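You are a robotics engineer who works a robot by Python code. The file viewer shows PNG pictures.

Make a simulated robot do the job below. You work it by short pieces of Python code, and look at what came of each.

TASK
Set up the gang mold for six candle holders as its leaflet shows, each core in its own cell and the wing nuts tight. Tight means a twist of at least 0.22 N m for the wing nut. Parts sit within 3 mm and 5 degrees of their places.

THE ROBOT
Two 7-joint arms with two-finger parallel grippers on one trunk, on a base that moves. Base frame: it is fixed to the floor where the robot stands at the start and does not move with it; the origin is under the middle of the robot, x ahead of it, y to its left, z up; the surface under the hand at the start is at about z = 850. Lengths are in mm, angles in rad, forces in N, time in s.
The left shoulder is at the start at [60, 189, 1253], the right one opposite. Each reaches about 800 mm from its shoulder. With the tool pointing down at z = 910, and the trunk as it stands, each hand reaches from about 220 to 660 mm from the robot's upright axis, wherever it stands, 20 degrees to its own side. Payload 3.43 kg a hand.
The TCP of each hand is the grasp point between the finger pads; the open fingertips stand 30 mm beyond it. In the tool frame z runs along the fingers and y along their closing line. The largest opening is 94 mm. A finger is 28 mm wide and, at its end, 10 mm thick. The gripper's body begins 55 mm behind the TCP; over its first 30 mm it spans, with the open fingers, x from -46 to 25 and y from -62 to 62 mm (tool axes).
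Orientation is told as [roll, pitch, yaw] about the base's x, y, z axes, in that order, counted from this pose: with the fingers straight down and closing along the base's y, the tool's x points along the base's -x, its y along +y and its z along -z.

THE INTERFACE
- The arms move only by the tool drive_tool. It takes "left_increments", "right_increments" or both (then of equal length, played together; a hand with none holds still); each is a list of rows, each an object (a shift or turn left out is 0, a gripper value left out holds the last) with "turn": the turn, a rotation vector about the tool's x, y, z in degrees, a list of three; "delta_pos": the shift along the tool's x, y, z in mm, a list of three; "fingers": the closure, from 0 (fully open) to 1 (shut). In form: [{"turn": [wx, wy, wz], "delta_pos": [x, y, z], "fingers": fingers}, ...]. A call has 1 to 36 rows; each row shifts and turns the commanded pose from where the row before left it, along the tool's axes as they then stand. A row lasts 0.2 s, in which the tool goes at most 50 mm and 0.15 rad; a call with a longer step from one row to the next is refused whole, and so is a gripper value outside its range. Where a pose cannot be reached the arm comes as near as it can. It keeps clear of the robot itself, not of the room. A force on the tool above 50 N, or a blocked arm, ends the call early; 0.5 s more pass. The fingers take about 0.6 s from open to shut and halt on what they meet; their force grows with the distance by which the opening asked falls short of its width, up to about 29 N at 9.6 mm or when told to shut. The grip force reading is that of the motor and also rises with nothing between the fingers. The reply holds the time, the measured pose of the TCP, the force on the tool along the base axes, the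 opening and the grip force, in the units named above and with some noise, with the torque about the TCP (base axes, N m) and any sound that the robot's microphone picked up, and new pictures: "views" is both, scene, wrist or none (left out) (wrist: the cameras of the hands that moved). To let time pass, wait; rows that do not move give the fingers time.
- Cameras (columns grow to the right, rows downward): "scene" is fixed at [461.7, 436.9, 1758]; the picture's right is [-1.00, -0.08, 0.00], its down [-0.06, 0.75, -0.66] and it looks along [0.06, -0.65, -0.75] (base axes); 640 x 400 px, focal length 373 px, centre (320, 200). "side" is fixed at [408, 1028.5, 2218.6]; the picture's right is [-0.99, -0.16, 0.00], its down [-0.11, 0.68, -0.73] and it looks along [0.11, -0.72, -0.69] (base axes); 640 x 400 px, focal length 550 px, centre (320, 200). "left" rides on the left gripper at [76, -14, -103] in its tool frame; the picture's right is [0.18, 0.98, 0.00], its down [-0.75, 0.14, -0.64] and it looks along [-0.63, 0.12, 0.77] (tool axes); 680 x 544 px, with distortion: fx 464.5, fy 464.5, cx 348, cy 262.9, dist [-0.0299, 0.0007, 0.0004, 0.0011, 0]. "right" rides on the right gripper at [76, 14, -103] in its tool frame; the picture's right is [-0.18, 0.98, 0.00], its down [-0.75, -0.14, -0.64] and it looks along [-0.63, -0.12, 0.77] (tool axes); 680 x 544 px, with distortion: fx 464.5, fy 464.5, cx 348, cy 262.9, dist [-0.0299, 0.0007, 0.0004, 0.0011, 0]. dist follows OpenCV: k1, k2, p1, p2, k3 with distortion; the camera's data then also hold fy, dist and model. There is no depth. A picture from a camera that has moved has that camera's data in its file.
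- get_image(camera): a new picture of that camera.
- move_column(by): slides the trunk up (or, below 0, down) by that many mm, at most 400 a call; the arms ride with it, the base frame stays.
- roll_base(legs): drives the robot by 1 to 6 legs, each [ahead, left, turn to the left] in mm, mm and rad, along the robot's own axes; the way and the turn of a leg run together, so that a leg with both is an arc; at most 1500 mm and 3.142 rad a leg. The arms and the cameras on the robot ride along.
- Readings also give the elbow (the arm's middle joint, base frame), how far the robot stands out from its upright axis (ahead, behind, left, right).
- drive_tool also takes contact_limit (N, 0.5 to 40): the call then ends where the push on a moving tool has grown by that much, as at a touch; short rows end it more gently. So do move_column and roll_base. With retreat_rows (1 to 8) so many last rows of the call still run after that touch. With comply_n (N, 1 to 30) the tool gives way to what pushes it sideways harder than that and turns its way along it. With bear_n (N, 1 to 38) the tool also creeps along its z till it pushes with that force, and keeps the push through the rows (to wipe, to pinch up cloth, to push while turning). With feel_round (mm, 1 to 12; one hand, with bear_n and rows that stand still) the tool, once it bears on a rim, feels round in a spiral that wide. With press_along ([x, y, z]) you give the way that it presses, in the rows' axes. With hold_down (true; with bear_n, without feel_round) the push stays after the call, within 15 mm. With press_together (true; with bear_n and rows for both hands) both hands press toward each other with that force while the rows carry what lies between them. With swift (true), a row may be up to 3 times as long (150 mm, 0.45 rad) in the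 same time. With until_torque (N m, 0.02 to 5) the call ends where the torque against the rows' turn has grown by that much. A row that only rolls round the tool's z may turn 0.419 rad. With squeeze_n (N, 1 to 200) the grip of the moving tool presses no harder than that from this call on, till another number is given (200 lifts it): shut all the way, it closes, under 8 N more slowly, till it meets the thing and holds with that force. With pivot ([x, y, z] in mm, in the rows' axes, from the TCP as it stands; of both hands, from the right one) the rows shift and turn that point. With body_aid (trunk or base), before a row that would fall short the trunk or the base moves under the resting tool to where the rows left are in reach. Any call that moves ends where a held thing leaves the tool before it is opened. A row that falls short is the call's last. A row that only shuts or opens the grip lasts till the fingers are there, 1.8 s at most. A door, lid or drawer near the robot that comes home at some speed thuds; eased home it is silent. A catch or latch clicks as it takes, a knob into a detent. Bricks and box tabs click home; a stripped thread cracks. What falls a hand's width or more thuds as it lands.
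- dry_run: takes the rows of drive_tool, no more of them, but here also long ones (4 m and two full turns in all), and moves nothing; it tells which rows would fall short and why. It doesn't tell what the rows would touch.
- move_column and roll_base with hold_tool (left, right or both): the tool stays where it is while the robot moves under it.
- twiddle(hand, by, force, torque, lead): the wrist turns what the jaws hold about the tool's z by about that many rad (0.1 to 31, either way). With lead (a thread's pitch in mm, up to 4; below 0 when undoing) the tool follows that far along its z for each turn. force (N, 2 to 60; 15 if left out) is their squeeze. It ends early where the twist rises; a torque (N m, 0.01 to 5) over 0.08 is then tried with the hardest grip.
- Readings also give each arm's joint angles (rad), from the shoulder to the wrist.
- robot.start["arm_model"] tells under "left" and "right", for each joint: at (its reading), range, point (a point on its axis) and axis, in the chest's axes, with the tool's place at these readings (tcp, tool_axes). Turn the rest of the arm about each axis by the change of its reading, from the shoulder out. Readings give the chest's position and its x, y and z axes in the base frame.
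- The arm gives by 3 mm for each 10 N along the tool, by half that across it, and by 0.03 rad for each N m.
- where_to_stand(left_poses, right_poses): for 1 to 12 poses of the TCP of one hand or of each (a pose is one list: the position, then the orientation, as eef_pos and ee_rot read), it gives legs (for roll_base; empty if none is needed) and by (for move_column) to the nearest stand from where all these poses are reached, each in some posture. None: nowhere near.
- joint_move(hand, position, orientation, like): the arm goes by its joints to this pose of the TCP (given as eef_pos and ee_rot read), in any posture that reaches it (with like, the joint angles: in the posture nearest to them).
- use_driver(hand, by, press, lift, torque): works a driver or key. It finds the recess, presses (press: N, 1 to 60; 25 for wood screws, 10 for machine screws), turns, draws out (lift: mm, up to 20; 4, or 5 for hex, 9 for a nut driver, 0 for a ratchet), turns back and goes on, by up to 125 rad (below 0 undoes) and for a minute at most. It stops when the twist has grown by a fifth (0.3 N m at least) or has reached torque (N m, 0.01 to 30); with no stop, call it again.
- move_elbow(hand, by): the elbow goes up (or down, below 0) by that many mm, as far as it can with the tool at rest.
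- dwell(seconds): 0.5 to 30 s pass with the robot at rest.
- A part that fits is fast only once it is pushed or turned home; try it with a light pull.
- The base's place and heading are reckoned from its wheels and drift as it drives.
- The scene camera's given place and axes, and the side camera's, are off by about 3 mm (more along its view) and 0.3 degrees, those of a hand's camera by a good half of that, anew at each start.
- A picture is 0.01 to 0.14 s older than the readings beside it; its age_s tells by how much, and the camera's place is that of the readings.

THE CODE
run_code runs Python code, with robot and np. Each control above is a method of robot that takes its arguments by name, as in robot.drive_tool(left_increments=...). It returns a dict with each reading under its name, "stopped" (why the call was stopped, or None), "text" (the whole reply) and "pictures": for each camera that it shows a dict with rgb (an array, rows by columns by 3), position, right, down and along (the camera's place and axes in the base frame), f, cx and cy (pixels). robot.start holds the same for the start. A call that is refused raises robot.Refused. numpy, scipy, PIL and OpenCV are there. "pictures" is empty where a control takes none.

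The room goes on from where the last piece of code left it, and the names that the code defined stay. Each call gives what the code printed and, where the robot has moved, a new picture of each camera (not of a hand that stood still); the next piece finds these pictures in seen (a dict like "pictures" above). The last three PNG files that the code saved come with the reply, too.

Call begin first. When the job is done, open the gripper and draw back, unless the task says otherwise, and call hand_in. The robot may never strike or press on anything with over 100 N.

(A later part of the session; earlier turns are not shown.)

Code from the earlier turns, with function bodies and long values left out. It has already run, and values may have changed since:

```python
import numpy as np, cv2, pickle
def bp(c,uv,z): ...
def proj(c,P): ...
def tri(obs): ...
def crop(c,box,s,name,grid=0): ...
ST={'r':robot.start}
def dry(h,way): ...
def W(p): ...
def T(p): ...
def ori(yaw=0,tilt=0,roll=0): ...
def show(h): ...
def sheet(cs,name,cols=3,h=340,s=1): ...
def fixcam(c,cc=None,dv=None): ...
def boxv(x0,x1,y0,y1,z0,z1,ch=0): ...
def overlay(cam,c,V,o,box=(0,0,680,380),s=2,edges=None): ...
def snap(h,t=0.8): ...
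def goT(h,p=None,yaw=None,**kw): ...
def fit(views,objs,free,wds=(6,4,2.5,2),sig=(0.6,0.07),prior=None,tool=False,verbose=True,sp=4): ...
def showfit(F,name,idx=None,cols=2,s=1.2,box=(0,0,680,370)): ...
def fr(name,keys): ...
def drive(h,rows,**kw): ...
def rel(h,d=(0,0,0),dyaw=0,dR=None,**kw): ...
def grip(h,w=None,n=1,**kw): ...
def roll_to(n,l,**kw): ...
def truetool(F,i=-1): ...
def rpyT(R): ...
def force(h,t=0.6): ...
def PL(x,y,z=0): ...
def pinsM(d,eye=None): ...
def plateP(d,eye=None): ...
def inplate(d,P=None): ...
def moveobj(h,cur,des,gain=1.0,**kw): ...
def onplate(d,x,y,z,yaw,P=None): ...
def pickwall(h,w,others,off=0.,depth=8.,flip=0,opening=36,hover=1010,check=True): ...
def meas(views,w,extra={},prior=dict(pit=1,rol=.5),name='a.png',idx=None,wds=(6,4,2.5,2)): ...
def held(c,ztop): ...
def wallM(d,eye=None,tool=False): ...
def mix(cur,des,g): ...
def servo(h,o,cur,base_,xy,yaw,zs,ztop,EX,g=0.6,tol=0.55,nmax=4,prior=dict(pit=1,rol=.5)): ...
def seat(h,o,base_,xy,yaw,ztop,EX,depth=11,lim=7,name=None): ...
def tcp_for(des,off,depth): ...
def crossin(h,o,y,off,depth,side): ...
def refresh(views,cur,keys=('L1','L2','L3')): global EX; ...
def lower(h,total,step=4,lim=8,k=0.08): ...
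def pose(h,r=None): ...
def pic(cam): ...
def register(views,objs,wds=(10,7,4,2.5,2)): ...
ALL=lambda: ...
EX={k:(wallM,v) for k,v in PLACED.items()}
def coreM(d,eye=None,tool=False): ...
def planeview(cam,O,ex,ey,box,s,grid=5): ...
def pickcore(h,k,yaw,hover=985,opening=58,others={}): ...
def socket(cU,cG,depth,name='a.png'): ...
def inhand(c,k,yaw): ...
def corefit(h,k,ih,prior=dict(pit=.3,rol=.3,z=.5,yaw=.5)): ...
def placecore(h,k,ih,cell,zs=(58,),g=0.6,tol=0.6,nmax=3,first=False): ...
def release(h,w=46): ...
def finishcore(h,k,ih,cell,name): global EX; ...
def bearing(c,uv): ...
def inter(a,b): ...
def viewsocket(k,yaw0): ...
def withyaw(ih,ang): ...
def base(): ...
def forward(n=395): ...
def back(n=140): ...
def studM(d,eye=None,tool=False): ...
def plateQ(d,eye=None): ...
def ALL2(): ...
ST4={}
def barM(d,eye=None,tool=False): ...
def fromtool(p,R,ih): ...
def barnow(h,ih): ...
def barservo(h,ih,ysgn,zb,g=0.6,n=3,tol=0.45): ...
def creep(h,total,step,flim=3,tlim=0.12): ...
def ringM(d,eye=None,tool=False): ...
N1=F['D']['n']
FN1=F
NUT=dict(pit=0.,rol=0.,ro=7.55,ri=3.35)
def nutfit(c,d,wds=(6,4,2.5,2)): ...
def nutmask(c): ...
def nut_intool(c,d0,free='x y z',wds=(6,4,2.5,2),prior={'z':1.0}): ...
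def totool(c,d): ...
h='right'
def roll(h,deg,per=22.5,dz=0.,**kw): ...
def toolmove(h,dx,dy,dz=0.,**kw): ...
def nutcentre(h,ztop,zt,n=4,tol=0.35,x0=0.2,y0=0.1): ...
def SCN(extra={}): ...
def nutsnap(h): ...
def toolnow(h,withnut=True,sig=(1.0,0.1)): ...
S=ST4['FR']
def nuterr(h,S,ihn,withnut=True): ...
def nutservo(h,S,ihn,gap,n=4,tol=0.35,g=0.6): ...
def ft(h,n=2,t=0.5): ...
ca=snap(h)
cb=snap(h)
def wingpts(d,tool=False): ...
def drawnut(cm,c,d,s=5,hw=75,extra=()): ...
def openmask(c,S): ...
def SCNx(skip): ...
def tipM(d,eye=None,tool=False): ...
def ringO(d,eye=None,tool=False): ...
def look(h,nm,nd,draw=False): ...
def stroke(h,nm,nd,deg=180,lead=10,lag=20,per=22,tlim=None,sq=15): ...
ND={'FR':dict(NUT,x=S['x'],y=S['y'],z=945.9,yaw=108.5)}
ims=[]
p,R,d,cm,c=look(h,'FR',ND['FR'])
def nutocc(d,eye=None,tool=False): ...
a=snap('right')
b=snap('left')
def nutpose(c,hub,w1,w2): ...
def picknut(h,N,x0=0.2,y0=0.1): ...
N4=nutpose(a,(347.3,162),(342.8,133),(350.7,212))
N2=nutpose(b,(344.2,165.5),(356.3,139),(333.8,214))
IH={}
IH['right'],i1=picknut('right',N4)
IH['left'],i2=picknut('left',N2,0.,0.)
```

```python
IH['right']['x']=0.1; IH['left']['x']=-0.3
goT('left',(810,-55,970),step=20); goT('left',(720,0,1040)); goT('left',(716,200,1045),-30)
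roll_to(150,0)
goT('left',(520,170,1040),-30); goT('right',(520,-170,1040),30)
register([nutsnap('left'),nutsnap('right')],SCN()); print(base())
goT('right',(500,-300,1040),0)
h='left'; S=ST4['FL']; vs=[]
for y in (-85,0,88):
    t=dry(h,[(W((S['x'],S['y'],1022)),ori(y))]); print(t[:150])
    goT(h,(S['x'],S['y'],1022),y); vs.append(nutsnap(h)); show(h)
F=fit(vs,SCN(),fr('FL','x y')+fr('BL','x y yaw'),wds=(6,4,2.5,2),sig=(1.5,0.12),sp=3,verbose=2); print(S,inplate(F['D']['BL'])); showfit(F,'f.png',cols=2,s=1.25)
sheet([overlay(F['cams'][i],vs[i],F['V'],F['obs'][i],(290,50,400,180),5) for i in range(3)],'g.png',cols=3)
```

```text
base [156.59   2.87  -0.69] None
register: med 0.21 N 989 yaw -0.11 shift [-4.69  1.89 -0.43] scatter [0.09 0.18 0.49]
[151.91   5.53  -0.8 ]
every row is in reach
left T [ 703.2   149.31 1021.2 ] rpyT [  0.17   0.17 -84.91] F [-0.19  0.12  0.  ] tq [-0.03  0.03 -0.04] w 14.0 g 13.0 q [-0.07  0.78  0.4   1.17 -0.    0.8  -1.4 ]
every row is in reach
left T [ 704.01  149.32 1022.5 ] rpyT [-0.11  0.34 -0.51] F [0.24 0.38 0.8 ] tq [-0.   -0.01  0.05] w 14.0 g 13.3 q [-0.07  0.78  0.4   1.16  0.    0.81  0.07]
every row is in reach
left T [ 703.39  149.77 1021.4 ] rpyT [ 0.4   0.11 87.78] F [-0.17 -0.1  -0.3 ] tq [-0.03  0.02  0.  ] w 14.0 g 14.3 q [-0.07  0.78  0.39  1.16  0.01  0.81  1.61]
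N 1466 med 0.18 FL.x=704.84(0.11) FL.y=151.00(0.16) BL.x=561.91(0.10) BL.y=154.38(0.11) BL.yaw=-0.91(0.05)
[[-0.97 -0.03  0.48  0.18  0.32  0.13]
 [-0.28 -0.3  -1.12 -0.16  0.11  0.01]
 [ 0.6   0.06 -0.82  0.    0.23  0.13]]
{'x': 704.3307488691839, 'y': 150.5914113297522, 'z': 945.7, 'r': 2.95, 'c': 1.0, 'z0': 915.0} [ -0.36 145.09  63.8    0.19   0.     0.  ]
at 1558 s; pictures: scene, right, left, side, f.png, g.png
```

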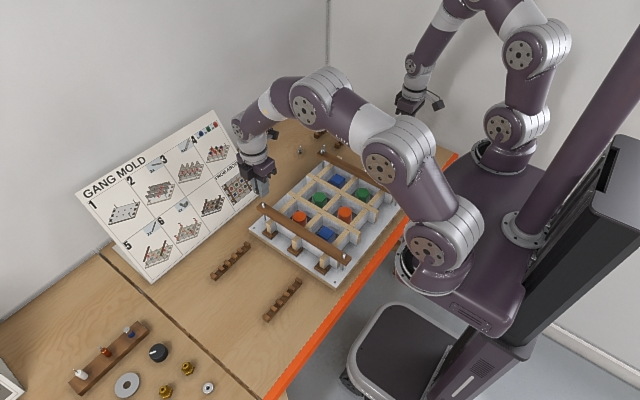

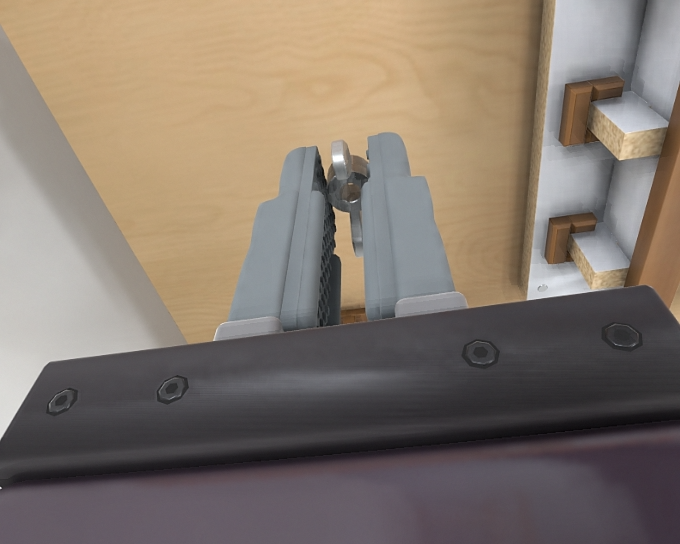

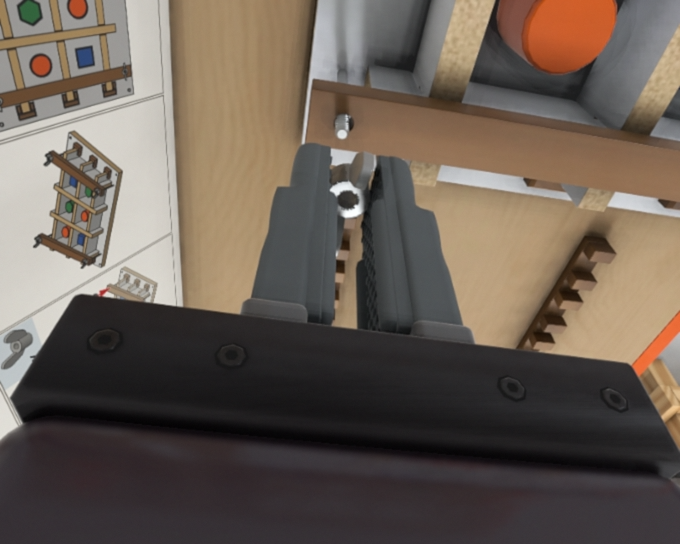

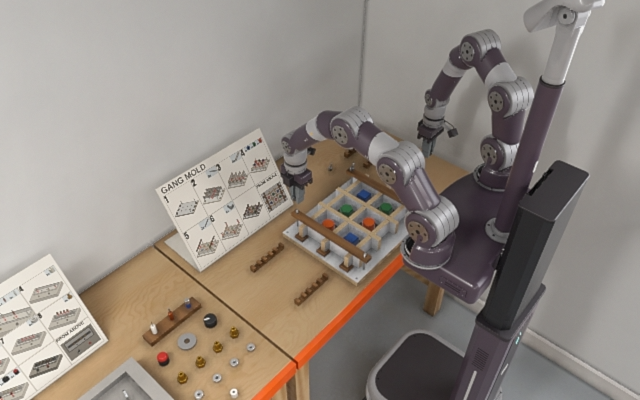

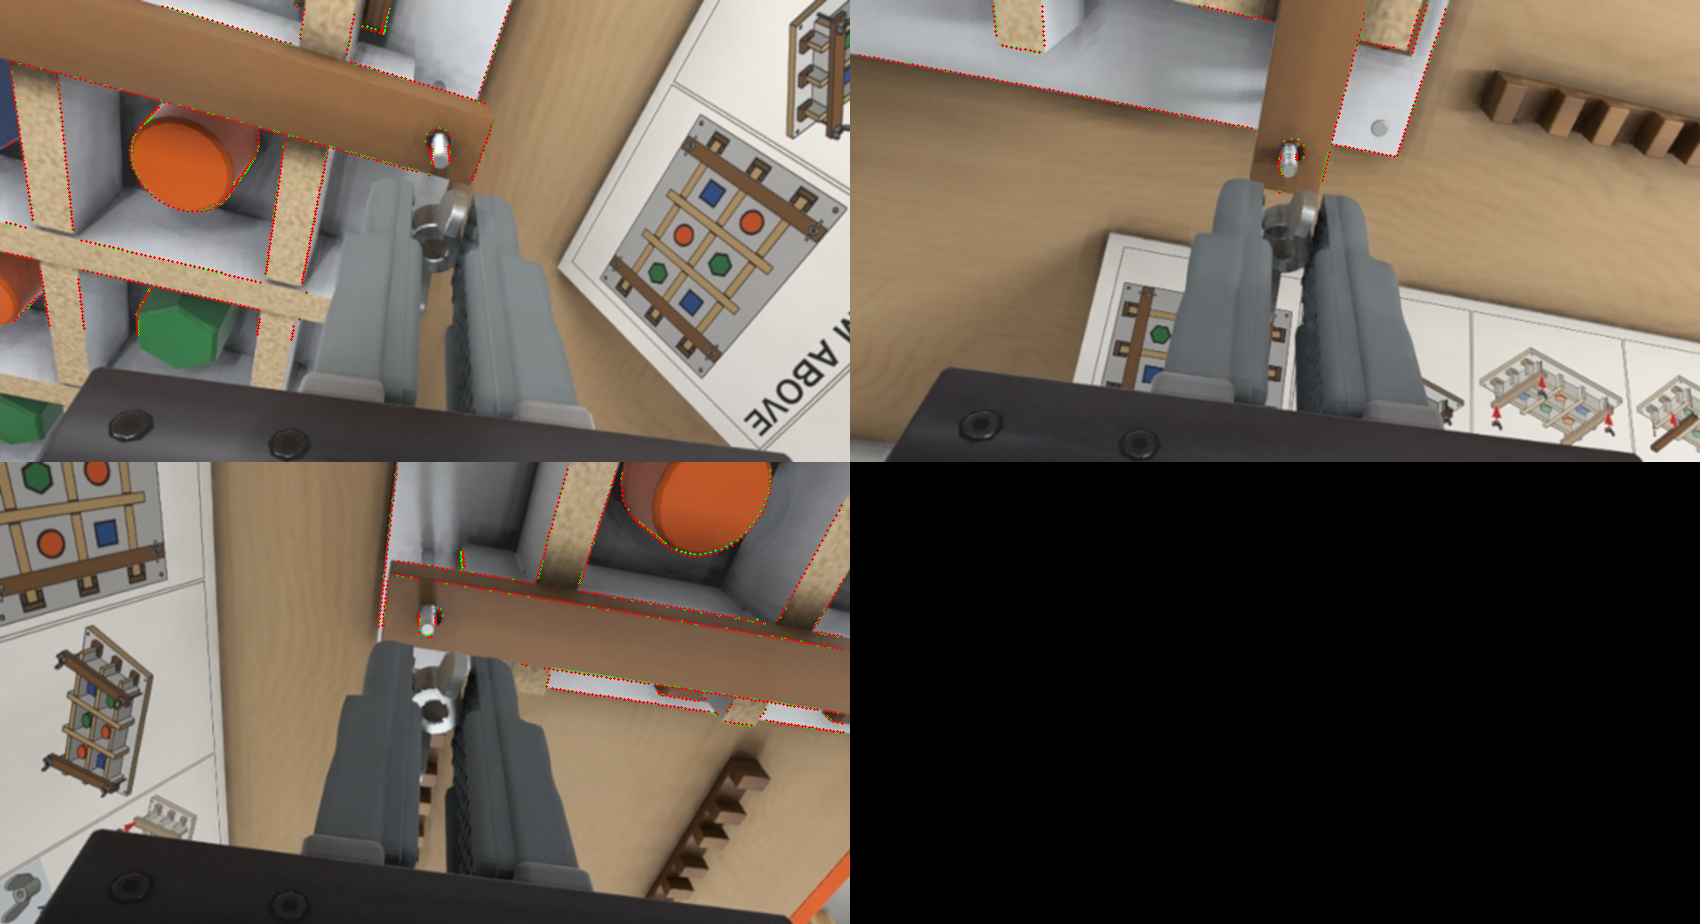

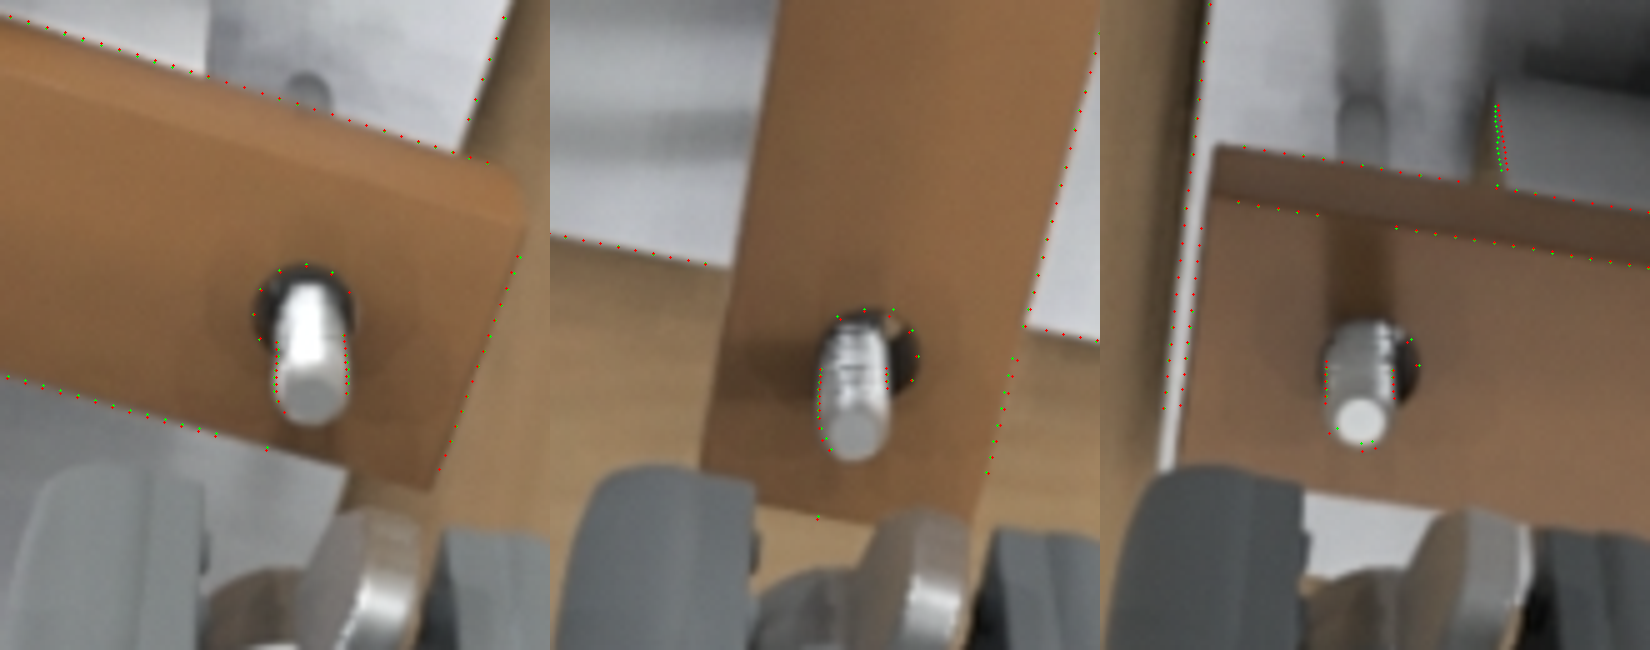

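```python
p,e=tri([(cm,q) for cm,q in zip(F['cams'],[(351.7,129.5),(350.1,136.9),(341.5,133.7)])]); p=T(p); print(p,e)
ST4['FL'].update(x=float((p[0]+F['D']['FL']['x'])/2),y=float((p[1]+F['D']['FL']['y'])/2)); EX['BL']=(barM,F['D']['BL']); S=ST4['FL']
d,_=nut_intool(vs[2],IH[h],'x y')
ihn=IH[h]
e,c,F=nutservo(h,S,ihn,10,n=1)
e,c,F=nutservo(h,S,ihn,2.5)
def slipon(h,S,ihn):
    for i in range(20):
        e0=nuterr(h,S,ihn)[0] if i==0 else e
        dz=2.0 if e0[2]>-7 else 0.8
        cor=-0.5*e0[:2] if np.abs(e0[:2]).max()>0.55 else np.zeros(2)
        rel(h,(cor[0],cor[1],-dz),step=2); Fq,tq=ft(h,1); e,p,R,c,F=nuterr(h,S,ihn); print(i,e,Fq,tq,ST['r'][h+'_width'])
        if Fq[2]>1.5 or np.abs(Fq)[:2].max()>5 or e[2]<-12: break
    return e,c
e,c=slipon(h,S,ihn); crop(c,(260,80,440,280),5,'f.png')
```

```text
[704.95 150.79 945.97] [array([0.2, 0. ]), array([-0.4, -0.4]), array([-0.2,  0.4])]
N 44 med 0.82 n.x=-0.65(0.14) n.y=-0.11(0.12)
nut err [-1.73 -1.52 42.59] [ 0.62  0.17 87.91] 0.2 579
nut err [-1.61  0.73 10.51] [ 0.55  0.14 87.89] 0.23 492
nut err [-1.57  0.73 10.5 ] [ 0.55  0.14 87.89] 0.24 494
nut err [0.08 0.36 2.28] [ 0.57  0.16 87.9 ] 0.27 476
nut err [ 0.52 -0.58  2.28] [ 0.57  0.15 87.89] 0.25 478
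nut err [ 0.5  -0.56  2.26] [ 0.57  0.16 87.89] 0.26 480
nut err [-0.38  0.04  3.33] [ 0.58  0.17 87.9 ] 0.28 478
0 [-0.35  0.24  0.66] [ 0.06  0.05 -0.15] [ 0.02  0.03 -0.01] 14.0
1 [-0.78 -0.09 -0.67] [ 0.16 -0.55 -0.01] [ 0.01 -0.02  0.02] 14.0
2 [-0.69  0.11 -2.84] [ 0.21 -0.15 -0.57] [ 0.02 -0.03  0.03] 14.0
3 [ 0.27  0.01 -4.93] [-1.21  0.07  0.07] [0.01 0.03 0.  ] 14.0
4 [ 0.21  0.13 -6.67] [-1.8  -0.63  0.4 ] [-0.05  0.03 -0.01] 14.0
5 [-0.48  0.28 -9.19] [-2.5  -0.94  0.66] [-0.04  0.03  0.01] 14.2
6 [-0.48  0.28 -9.19] [-2.16 -1.01  2.48] [-0.01  0.07  0.  ] 14.2
at 1581 s; pictures: scene, left, side, f.png
```

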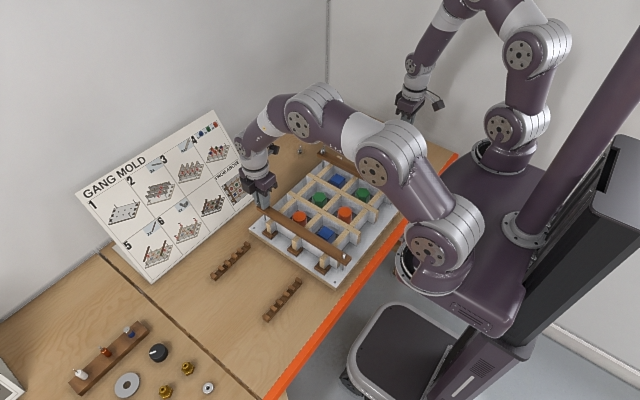

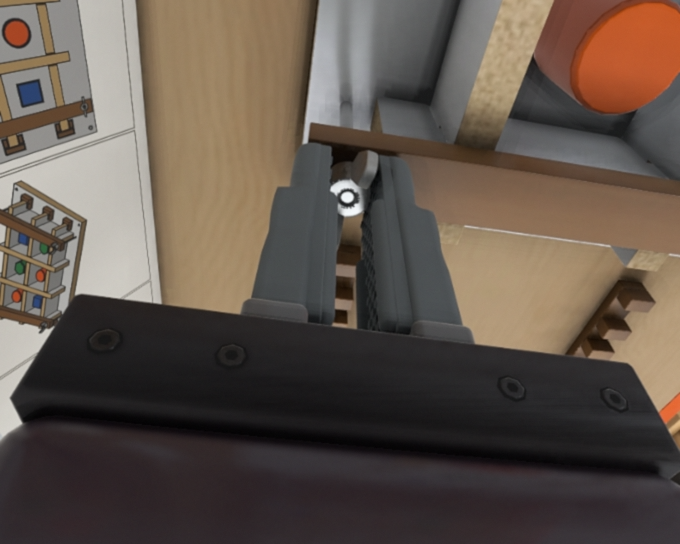

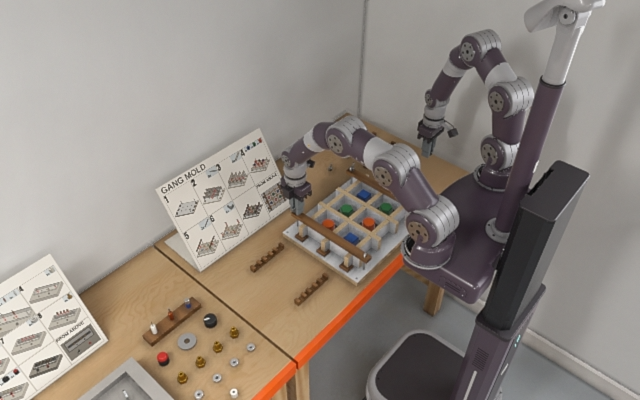

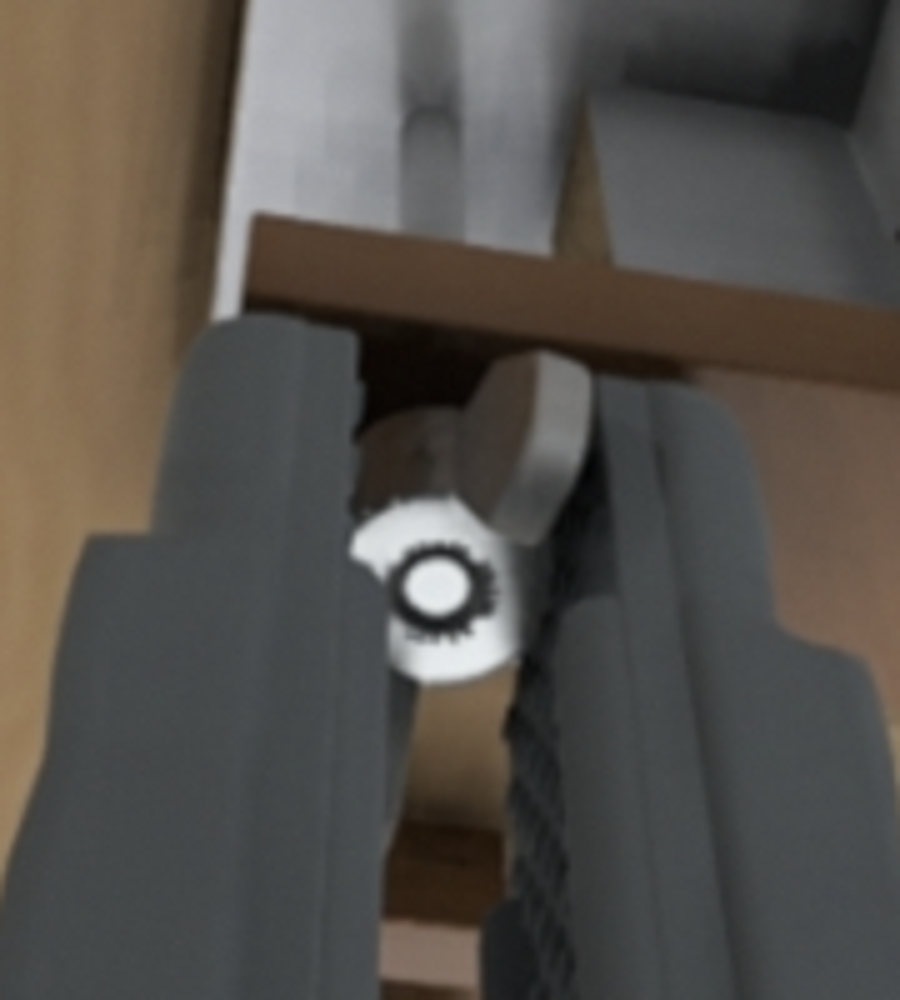

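```python
def start(h,S,ihn,deg=180):
    for i in range(4):
        r=roll(h,deg/4,per=7.6,dz=0.125,until_torque=0.15); Fq,tq=ft(h,1); e,p,R,c,F=nuterr(h,S,ihn); print(i,e,rpyT(R),Fq,tq,ST['r'][h+'_width'],round(F['med'],2))
        if r['stopped'] or np.abs(Fq).max()>10: return False,c
    up=0
    for k in range(5):
        rel(h,(0,0,0.7)); up+=0.7; Fq,tq=ft(h,1); e,p,R,c,F=nuterr(h,S,ihn); print('pull',e,Fq)
        if Fq[2]<-2.5: break
    rel(h,(0,0,-0.8)); return Fq[2]<-2.5,c
ok,c=start(h,S,ihn); print(ok)
if ok:
    grip(h,54); roll(h,-190)
    ND['FL']=dict(NUT,x=S['x'],y=S['y'],z=945.8,yaw=108.5)
    p,R,d,cm,c2=look(h,'FL',ND['FL']); print(d['z'],p,rpyT(R)); sheet([crop(c,(270,110,430,270),4,None),drawnut(cm,c2,ND['FL'],s=4,hw=80)],'f.png',cols=2)
```

```text
0 [-0.04 -0.08 -8.25] [ 0.23  0.64 43.39] [-1.37 -1.41 -0.31] [-0.03  0.01  0.03] 14.2 0.22
1 [ 0.56  0.25 -9.4 ] [-0.28  0.11 -1.84] [ 0.83  0.77 -0.28] [ 0.03 -0.03  0.  ] 14.2 0.2
2 [ 0.45 -0.22 -9.03] [ -0.45   0.24 -46.87] [-1.79 -1.62 -0.63] [ 0.03  0.02 -0.05] 14.2 0.25
3 [ 0.21 -0.37 -9.49] [ -0.51  -0.03 -92.14] [-2.53 -0.81  2.18] [-0.07  0.03 -0.02] 14.2 0.23
pull [ 0.22 -0.37 -9.49] [-1.38 -0.66 -0.3 ]
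pull [ 0.22 -0.37 -9.47] [-1.88 -1.08 -2.95]
True
947.6584400198798 [705.76 151.82 968.76] [ 0.32  0.14 97.73]
at 1600 s; pictures: scene, left, side, f.png
```

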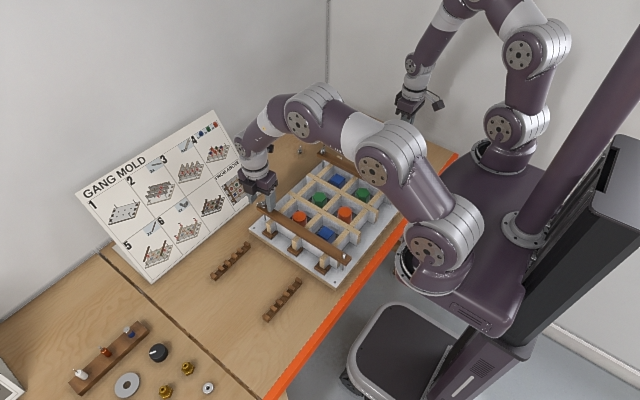

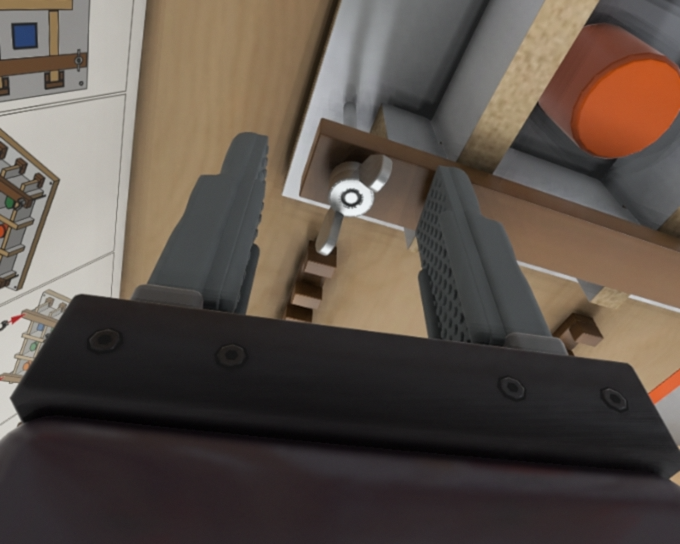

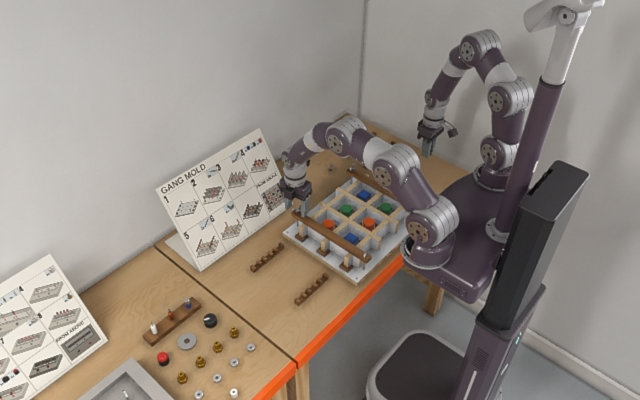

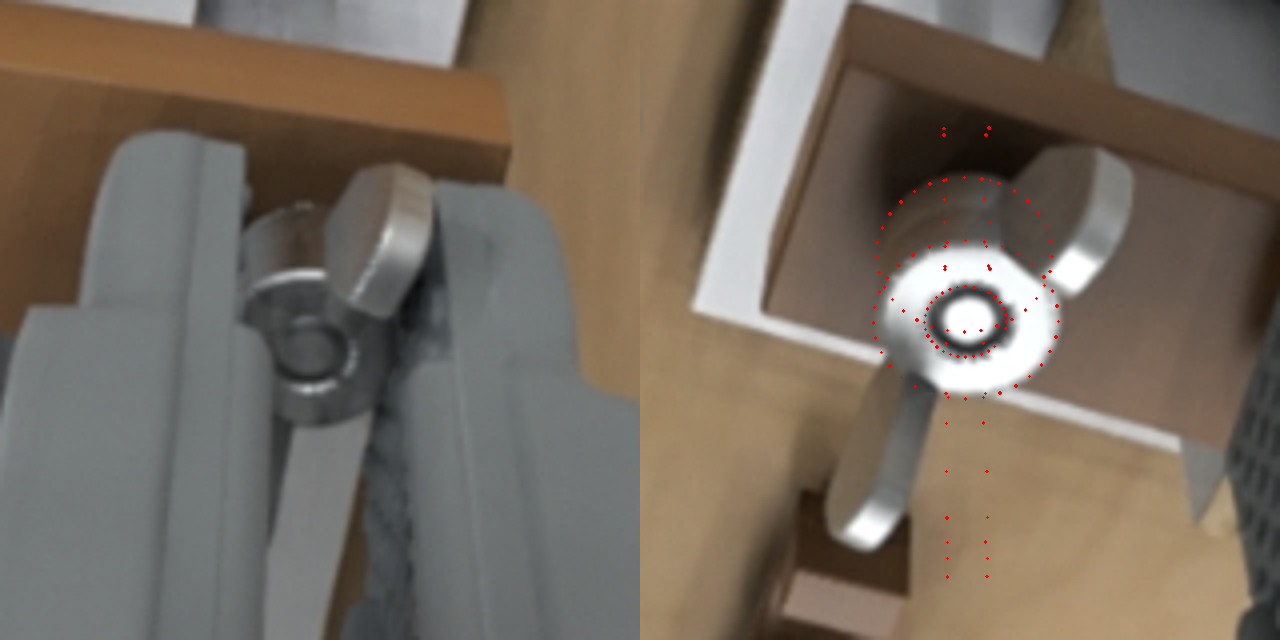

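```python
from scipy.spatial import ConvexHull
import scipy.ndimage as ndi
def wingyaw(cm,d):
    im=cm['rgb'].astype(np.float32); gx=np.stack([ndi.gaussian_filter(im[...,k],0.9,order=(0,1)) for k in range(3)],-1); gy=np.stack([ndi.gaussian_filter(im[...,k],0.9,order=(1,0)) for k in range(3)],-1)
    ys=np.arange(0,180,1.); sc=[]
    for y in ys:
        P=wingpts(dict(d,yaw=y)); hub=ConvexHull(proj(cm,np.vstack([P[4],P[6]]))).equations; U=[];N=[]
        for s in (0,2):
            u=proj(cm,np.vstack(P[s:s+2])); H=ConvexHull(u); v=u[H.vertices]
            for a,b in zip(v,np.roll(v,-1,0)):
                L=np.linalg.norm(b-a); n=max(1,int(L/1.0)); q=a+(np.arange(n)+.5)[:,None]/n*(b-a); U.append(q); N.append(np.tile([(b-a)[1]/L,-(b-a)[0]/L],(n,1)))
        U=np.vstack(U);N=np.vstack(N); ok=(U@hub[:,:2].T+hub[:,2]).max(1)>2; U=U[ok];N=N[ok]; best=0
        for o in (-1,0,1):
            Q=U+o*N; g=0
            for k in range(3): g=g+(ndi.map_coordinates(gx[...,k],[Q[:,1],Q[:,0]],order=1)*N[:,0]+ndi.map_coordinates(gy[...,k],[Q[:,1],Q[:,0]],order=1)*N[:,1])**2
            best=np.maximum(best,np.sqrt(g/3))
        sc.append(np.mean(np.minimum(best,7)))
    sc=ndi.gaussian_filter1d(np.array(sc),1.0,mode='wrap'); k=sc.argmax(); far=np.abs((ys-ys[k]+90)%180-90)>20
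    return float(ys[k]),float(sc[k]),float(sc[far].max())
print(wingyaw(cm,ND['FL']))
Ft=fit([openmask(ca,ST4['FR']),openmask(cb,ST4['FR'])],{k:v for k,v in SCNx('FR').items() if k!='nFR'},[],wds=(6,4,2.5,2),sig=(1.0,0.1),sp=3,verbose=False)
for m in Ft['cams']: print(wingyaw(m,dict(ND['FR'],z=945.9)))
for m in FN1['cams']: print(wingyaw(m,N1))
y=wingyaw(cm,ND['FL'])[0]; ND['FL']['yaw']=y
drawnut(cm,c2,ND['FL'],s=5,hw=80).save('f.png')
```

```text
(75.0, 6.432446084078788, 3.549768760806504)
(108.0, 5.900844160439135, 3.439294541353342)
(108.0, 6.1472610340808975, 3.3745379887892826)
(83.0, 6.3897136430485695, 3.209716596357069)
(82.0, 5.965622451606533, 3.3855897177719614)
(83.0, 6.280147430471946, 3.9456766742277436)
(83.0, 6.466525558784098, 3.2306071376249372)
(83.0, 6.658460926635174, 3.650076695132549)
at 1600 s; pictures: f.png
```

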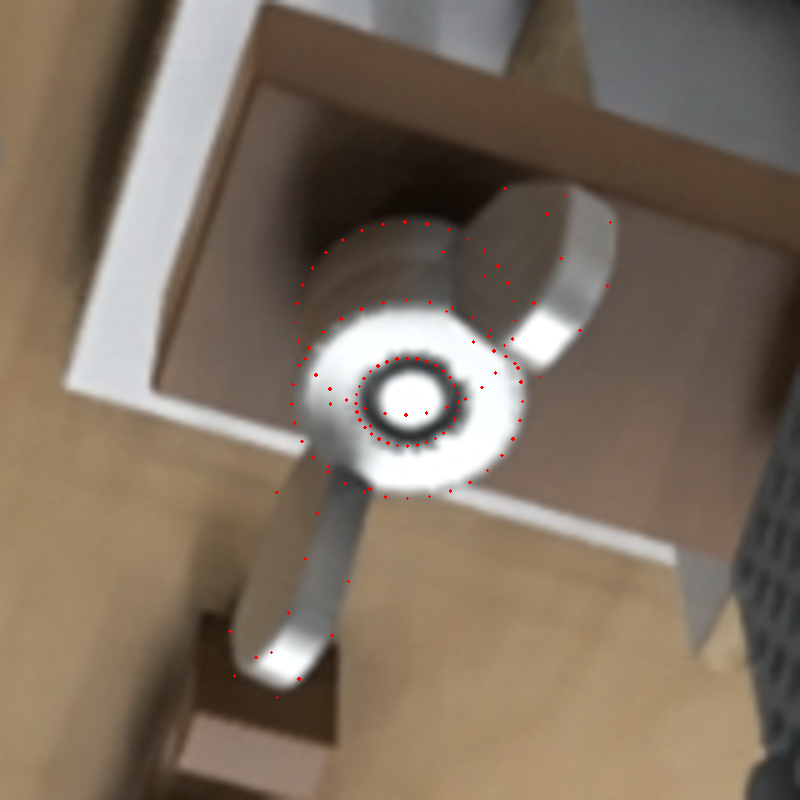

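```python
def measure(h,nm,turned=None):
    """look at the nut; update its wing yaw, total turn and height"""
    nd=ND[nm]; p,R,d,cm,c=look(h,nm,nd); y,s1,s2=wingyaw(cm,nd); assert s1>s2+1.0,(y,s1,s2)
    if turned is not None:
        exp=nd['yaw']-turned; y=exp+((y-exp+90)%180-90); dt=nd['yaw']-y; nd['z']-=dt/360.; nd['tot']=nd.get('tot',0)+dt
    nd['yaw']=float((y-20)%180+20)
    print('  %s wings %.0f total %.0f z %.2f (seen %.2f) score %.1f/%.1f'%(nm,nd['yaw'],nd.get('tot',0),nd['z'],d['z'],s1,s2))
    return p,R,drawnut(cm,c,nd,s=4,hw=70)
def settle(h,nm,p,R,yaw):
    S=ST4[nm]; e=p-np.array([S['x'],S['y'],ND[nm]['z']+22.3]); dy=rpyT(R)[2]-yaw
    if abs(dy)>3: roll(h,dy)
    if np.abs(e[:2]).max()>0.45 or abs(e[2])>0.7: rel(h,-0.7*e)
    return e
def rundown(h,nm,n,end=-90):
    ims=[]; p,R,I=measure(h,nm)
    for i in range(n):
        y0=ND[nm]['yaw']-8; assert y0<150
        e=settle(h,nm,p,R,y0); grip(h,None,squeeze_n=15); Fa,ta=ft(h,1)
        deg=min(rpyT(pose(h)[1])[2]-end,200); r=roll(h,deg,per=20,until_torque=0.12); Fb,tb=ft(h,1)
        print('e',e,'| F',Fa,Fb,'tq',tb,'w',ST['r'][h+'_width'],r['stopped'] or '')
        yend=rpyT(pose(h)[1])[2]; grip(h,54); roll(h,-180 if yend<-30 else 0.1)
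        p,R,I=measure(h,nm,y0-yend-5); ims.append(I)
        if r['stopped']: break
    return ims
ND['FL']['z']=945.9
ims=rundown(h,'FL',4); sheet(ims,'f.png',cols=2)
```

```text
FL wings 75 total 0 z 945.90 (seen 946.87) score 6.3/3.5
e [0.87 0.91 0.6 ] | F [-2.97  1.37  0.17] [-1.65  2.84 -0.23] tq [ 0.05 -0.05  0.03] w 13.4 
  FL wings 110 total 145 z 945.50 (seen 944.53) score 6.5/4.0
e [ 0.23 -0.62  0.66] | F [0.82 0.63 0.05] [ 0.55  0.06 -2.5 ] tq [-0.01 -0.02 -0.04] w 13.7 
  FL wings 110 total 325 z 945.00 (seen 944.14) score 6.5/4.3
e [-0.75  0.5   0.63] | F [-1.88 -1.47  0.16] [-1.03  2.83 -0.51] tq [0.08 0.06 0.  ] w 13.6 
  FL wings 110 total 505 z 944.50 (seen 943.74) score 6.6/4.2
e [-0.1   0.52  1.47] | F [ 1.01  0.88 -0.25] [-1.01  2.69  0.07] tq [-0.01  0.02  0.  ] w 13.6 
  FL wings 110 total 685 z 944.00 (seen 943.20) score 6.5/4.5
at 1643 s; pictures: scene, left, side, f.png
```

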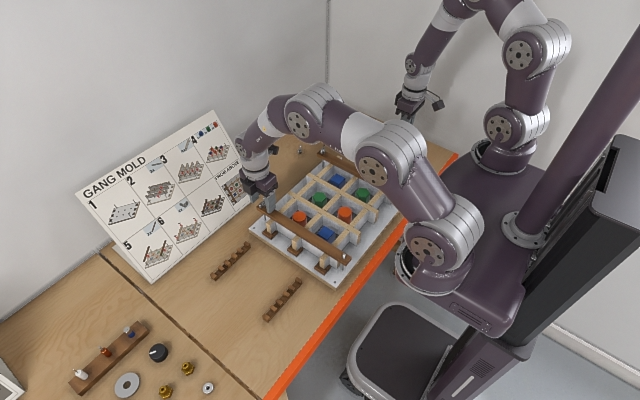

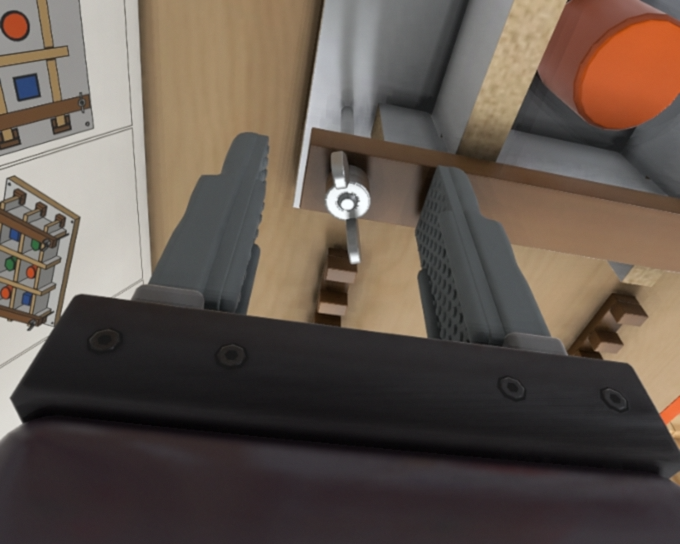

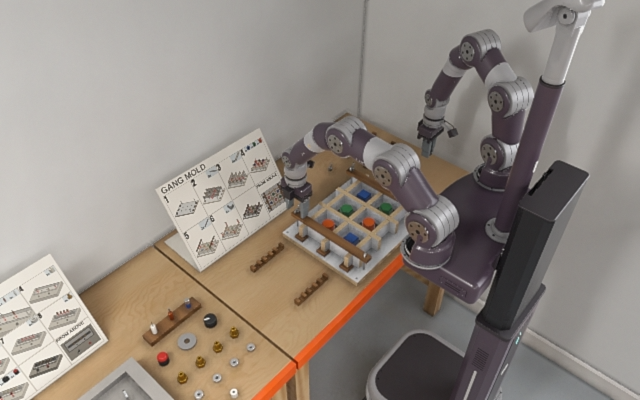

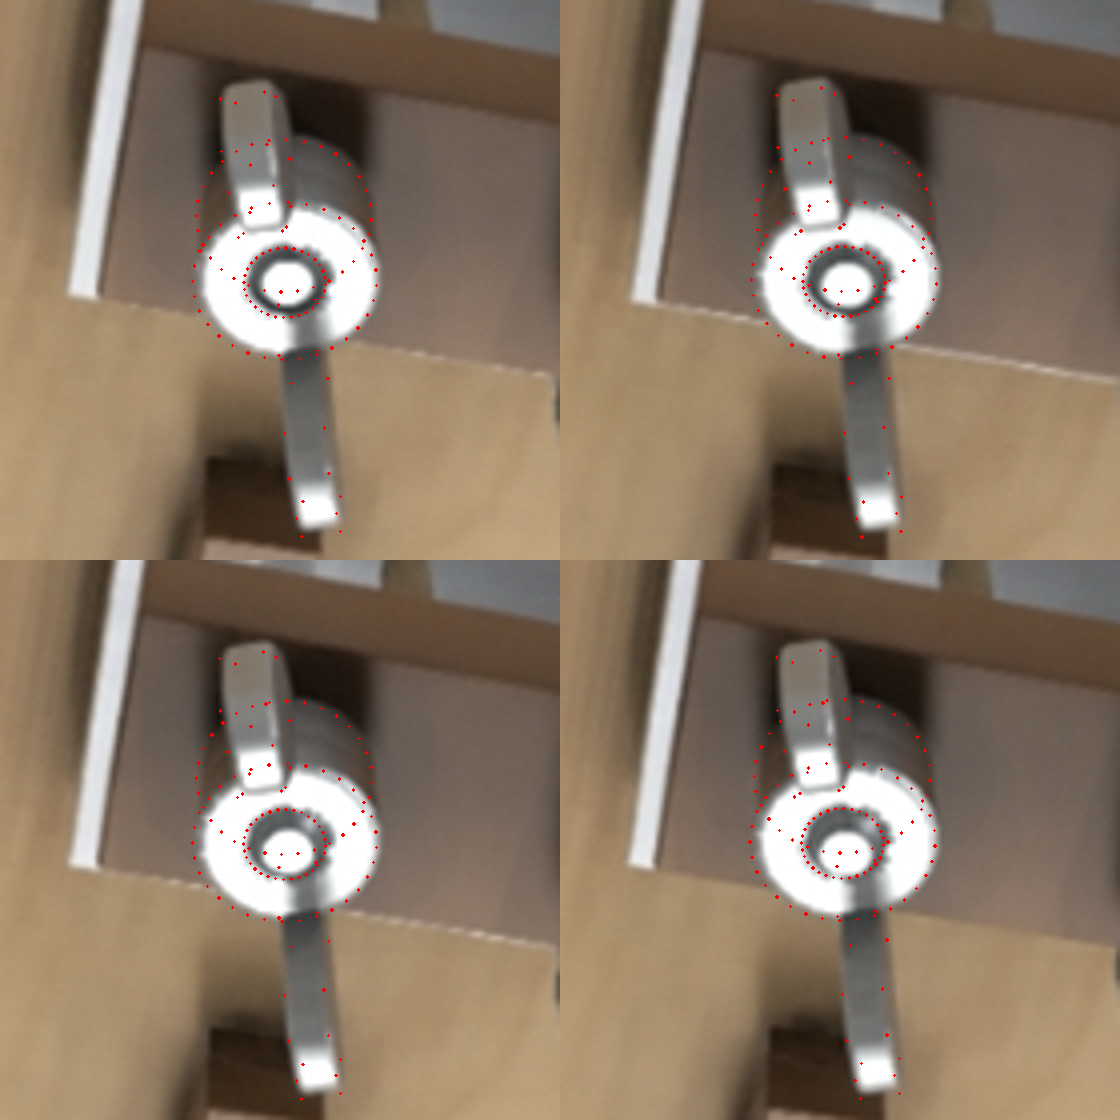

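```python
rel(h,(0,0,45),step=12); goT(h,(650,170,1040),0); goT(h,(520,190,1040),-30); grip(h,70)
EX['nFL']=(nutocc,dict(x=S['x'],y=S['y']))
goT('right',(560,-170,1040),30); goT('left',(560,170,1040),-30)
roll_to(70,0)
register([snap('left'),nutsnap('right')],SCN()); print(base())
goT('left',(450,300,1050),-30)
h='right'; S=ST4['NR']; vs=[]
for y in (-85,0,88):
    t=dry(h,[(W((S['x'],S['y'],1022)),ori(y))]); print(t[:150]); assert t.startswith('every')
    goT(h,(S['x'],S['y'],1022),y); vs.append(nutsnap(h)); show(h)
F=fit(vs,SCN(),fr('NR','x y'),wds=(6,4,2.5,2),sig=(1.5,0.12),sp=3,verbose=2); print(S); showfit(F,'f.png',cols=2,s=1.25)
sheet([overlay(F['cams'][i],vs[i],F['V'],F['obs'][i],(290,50,400,180),5) for i in range(3)],'g.png',cols=3)
```

```text
base [73.04 -7.85 -0.69] None
register: med 0.20 N 1075 yaw -0.02 shift [-2.07 -1.04 -0.2 ] scatter [0.25 0.26 0.36]
[70.97 -8.73 -0.71]
every row is in reach
right T [ 414.28 -129.08 1021.5 ] rpyT [  0.06   0.   -84.82] F [0.56 0.23 0.5 ] tq [ 0.01 -0.01  0.02] w 14.1 g 14.0 q [-0.23  0.18  0.74  1.91  0.    0.31  1.7 ]
every row is in reach
right T [ 415.06 -130.02 1023.5 ] rpyT [ 0.17  0.06 -0.19] F [ 0.55 -0.72 -0.3 ] tq [-0.01  0.    0.01] w 14.1 g 13.8 q [-0.23  0.18  0.73  1.92  0.    0.31  0.22]
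every row is in reach
right T [ 413.77 -131.58 1023.2 ] rpyT [ 0.11  0.11 87.76] F [0.12 0.19 0.3 ] tq [-0.01  0.03  0.01] w 14.1 g 14.2 q [-0.23  0.19  0.72  1.92 -0.    0.31 -1.31]
N 1650 med 0.2 NR.x=414.76(0.12) NR.y=-132.42(0.14)
[[-0.79 -1.45  0.53  0.11 -0.01  0.1 ]
 [-0.68 -0.8  -0.45  0.06 -0.19  0.  ]
 [-0.66 -1.29 -0.85  0.07  0.06  0.09]]
{'x': 414.6257325122974, 'y': -131.9723044896292, 'z': 945.7, 'r': 2.95, 'c': 1.0, 'z0': 915.0}
at 1670 s; pictures: scene, right, left, side, f.png, g.png
```

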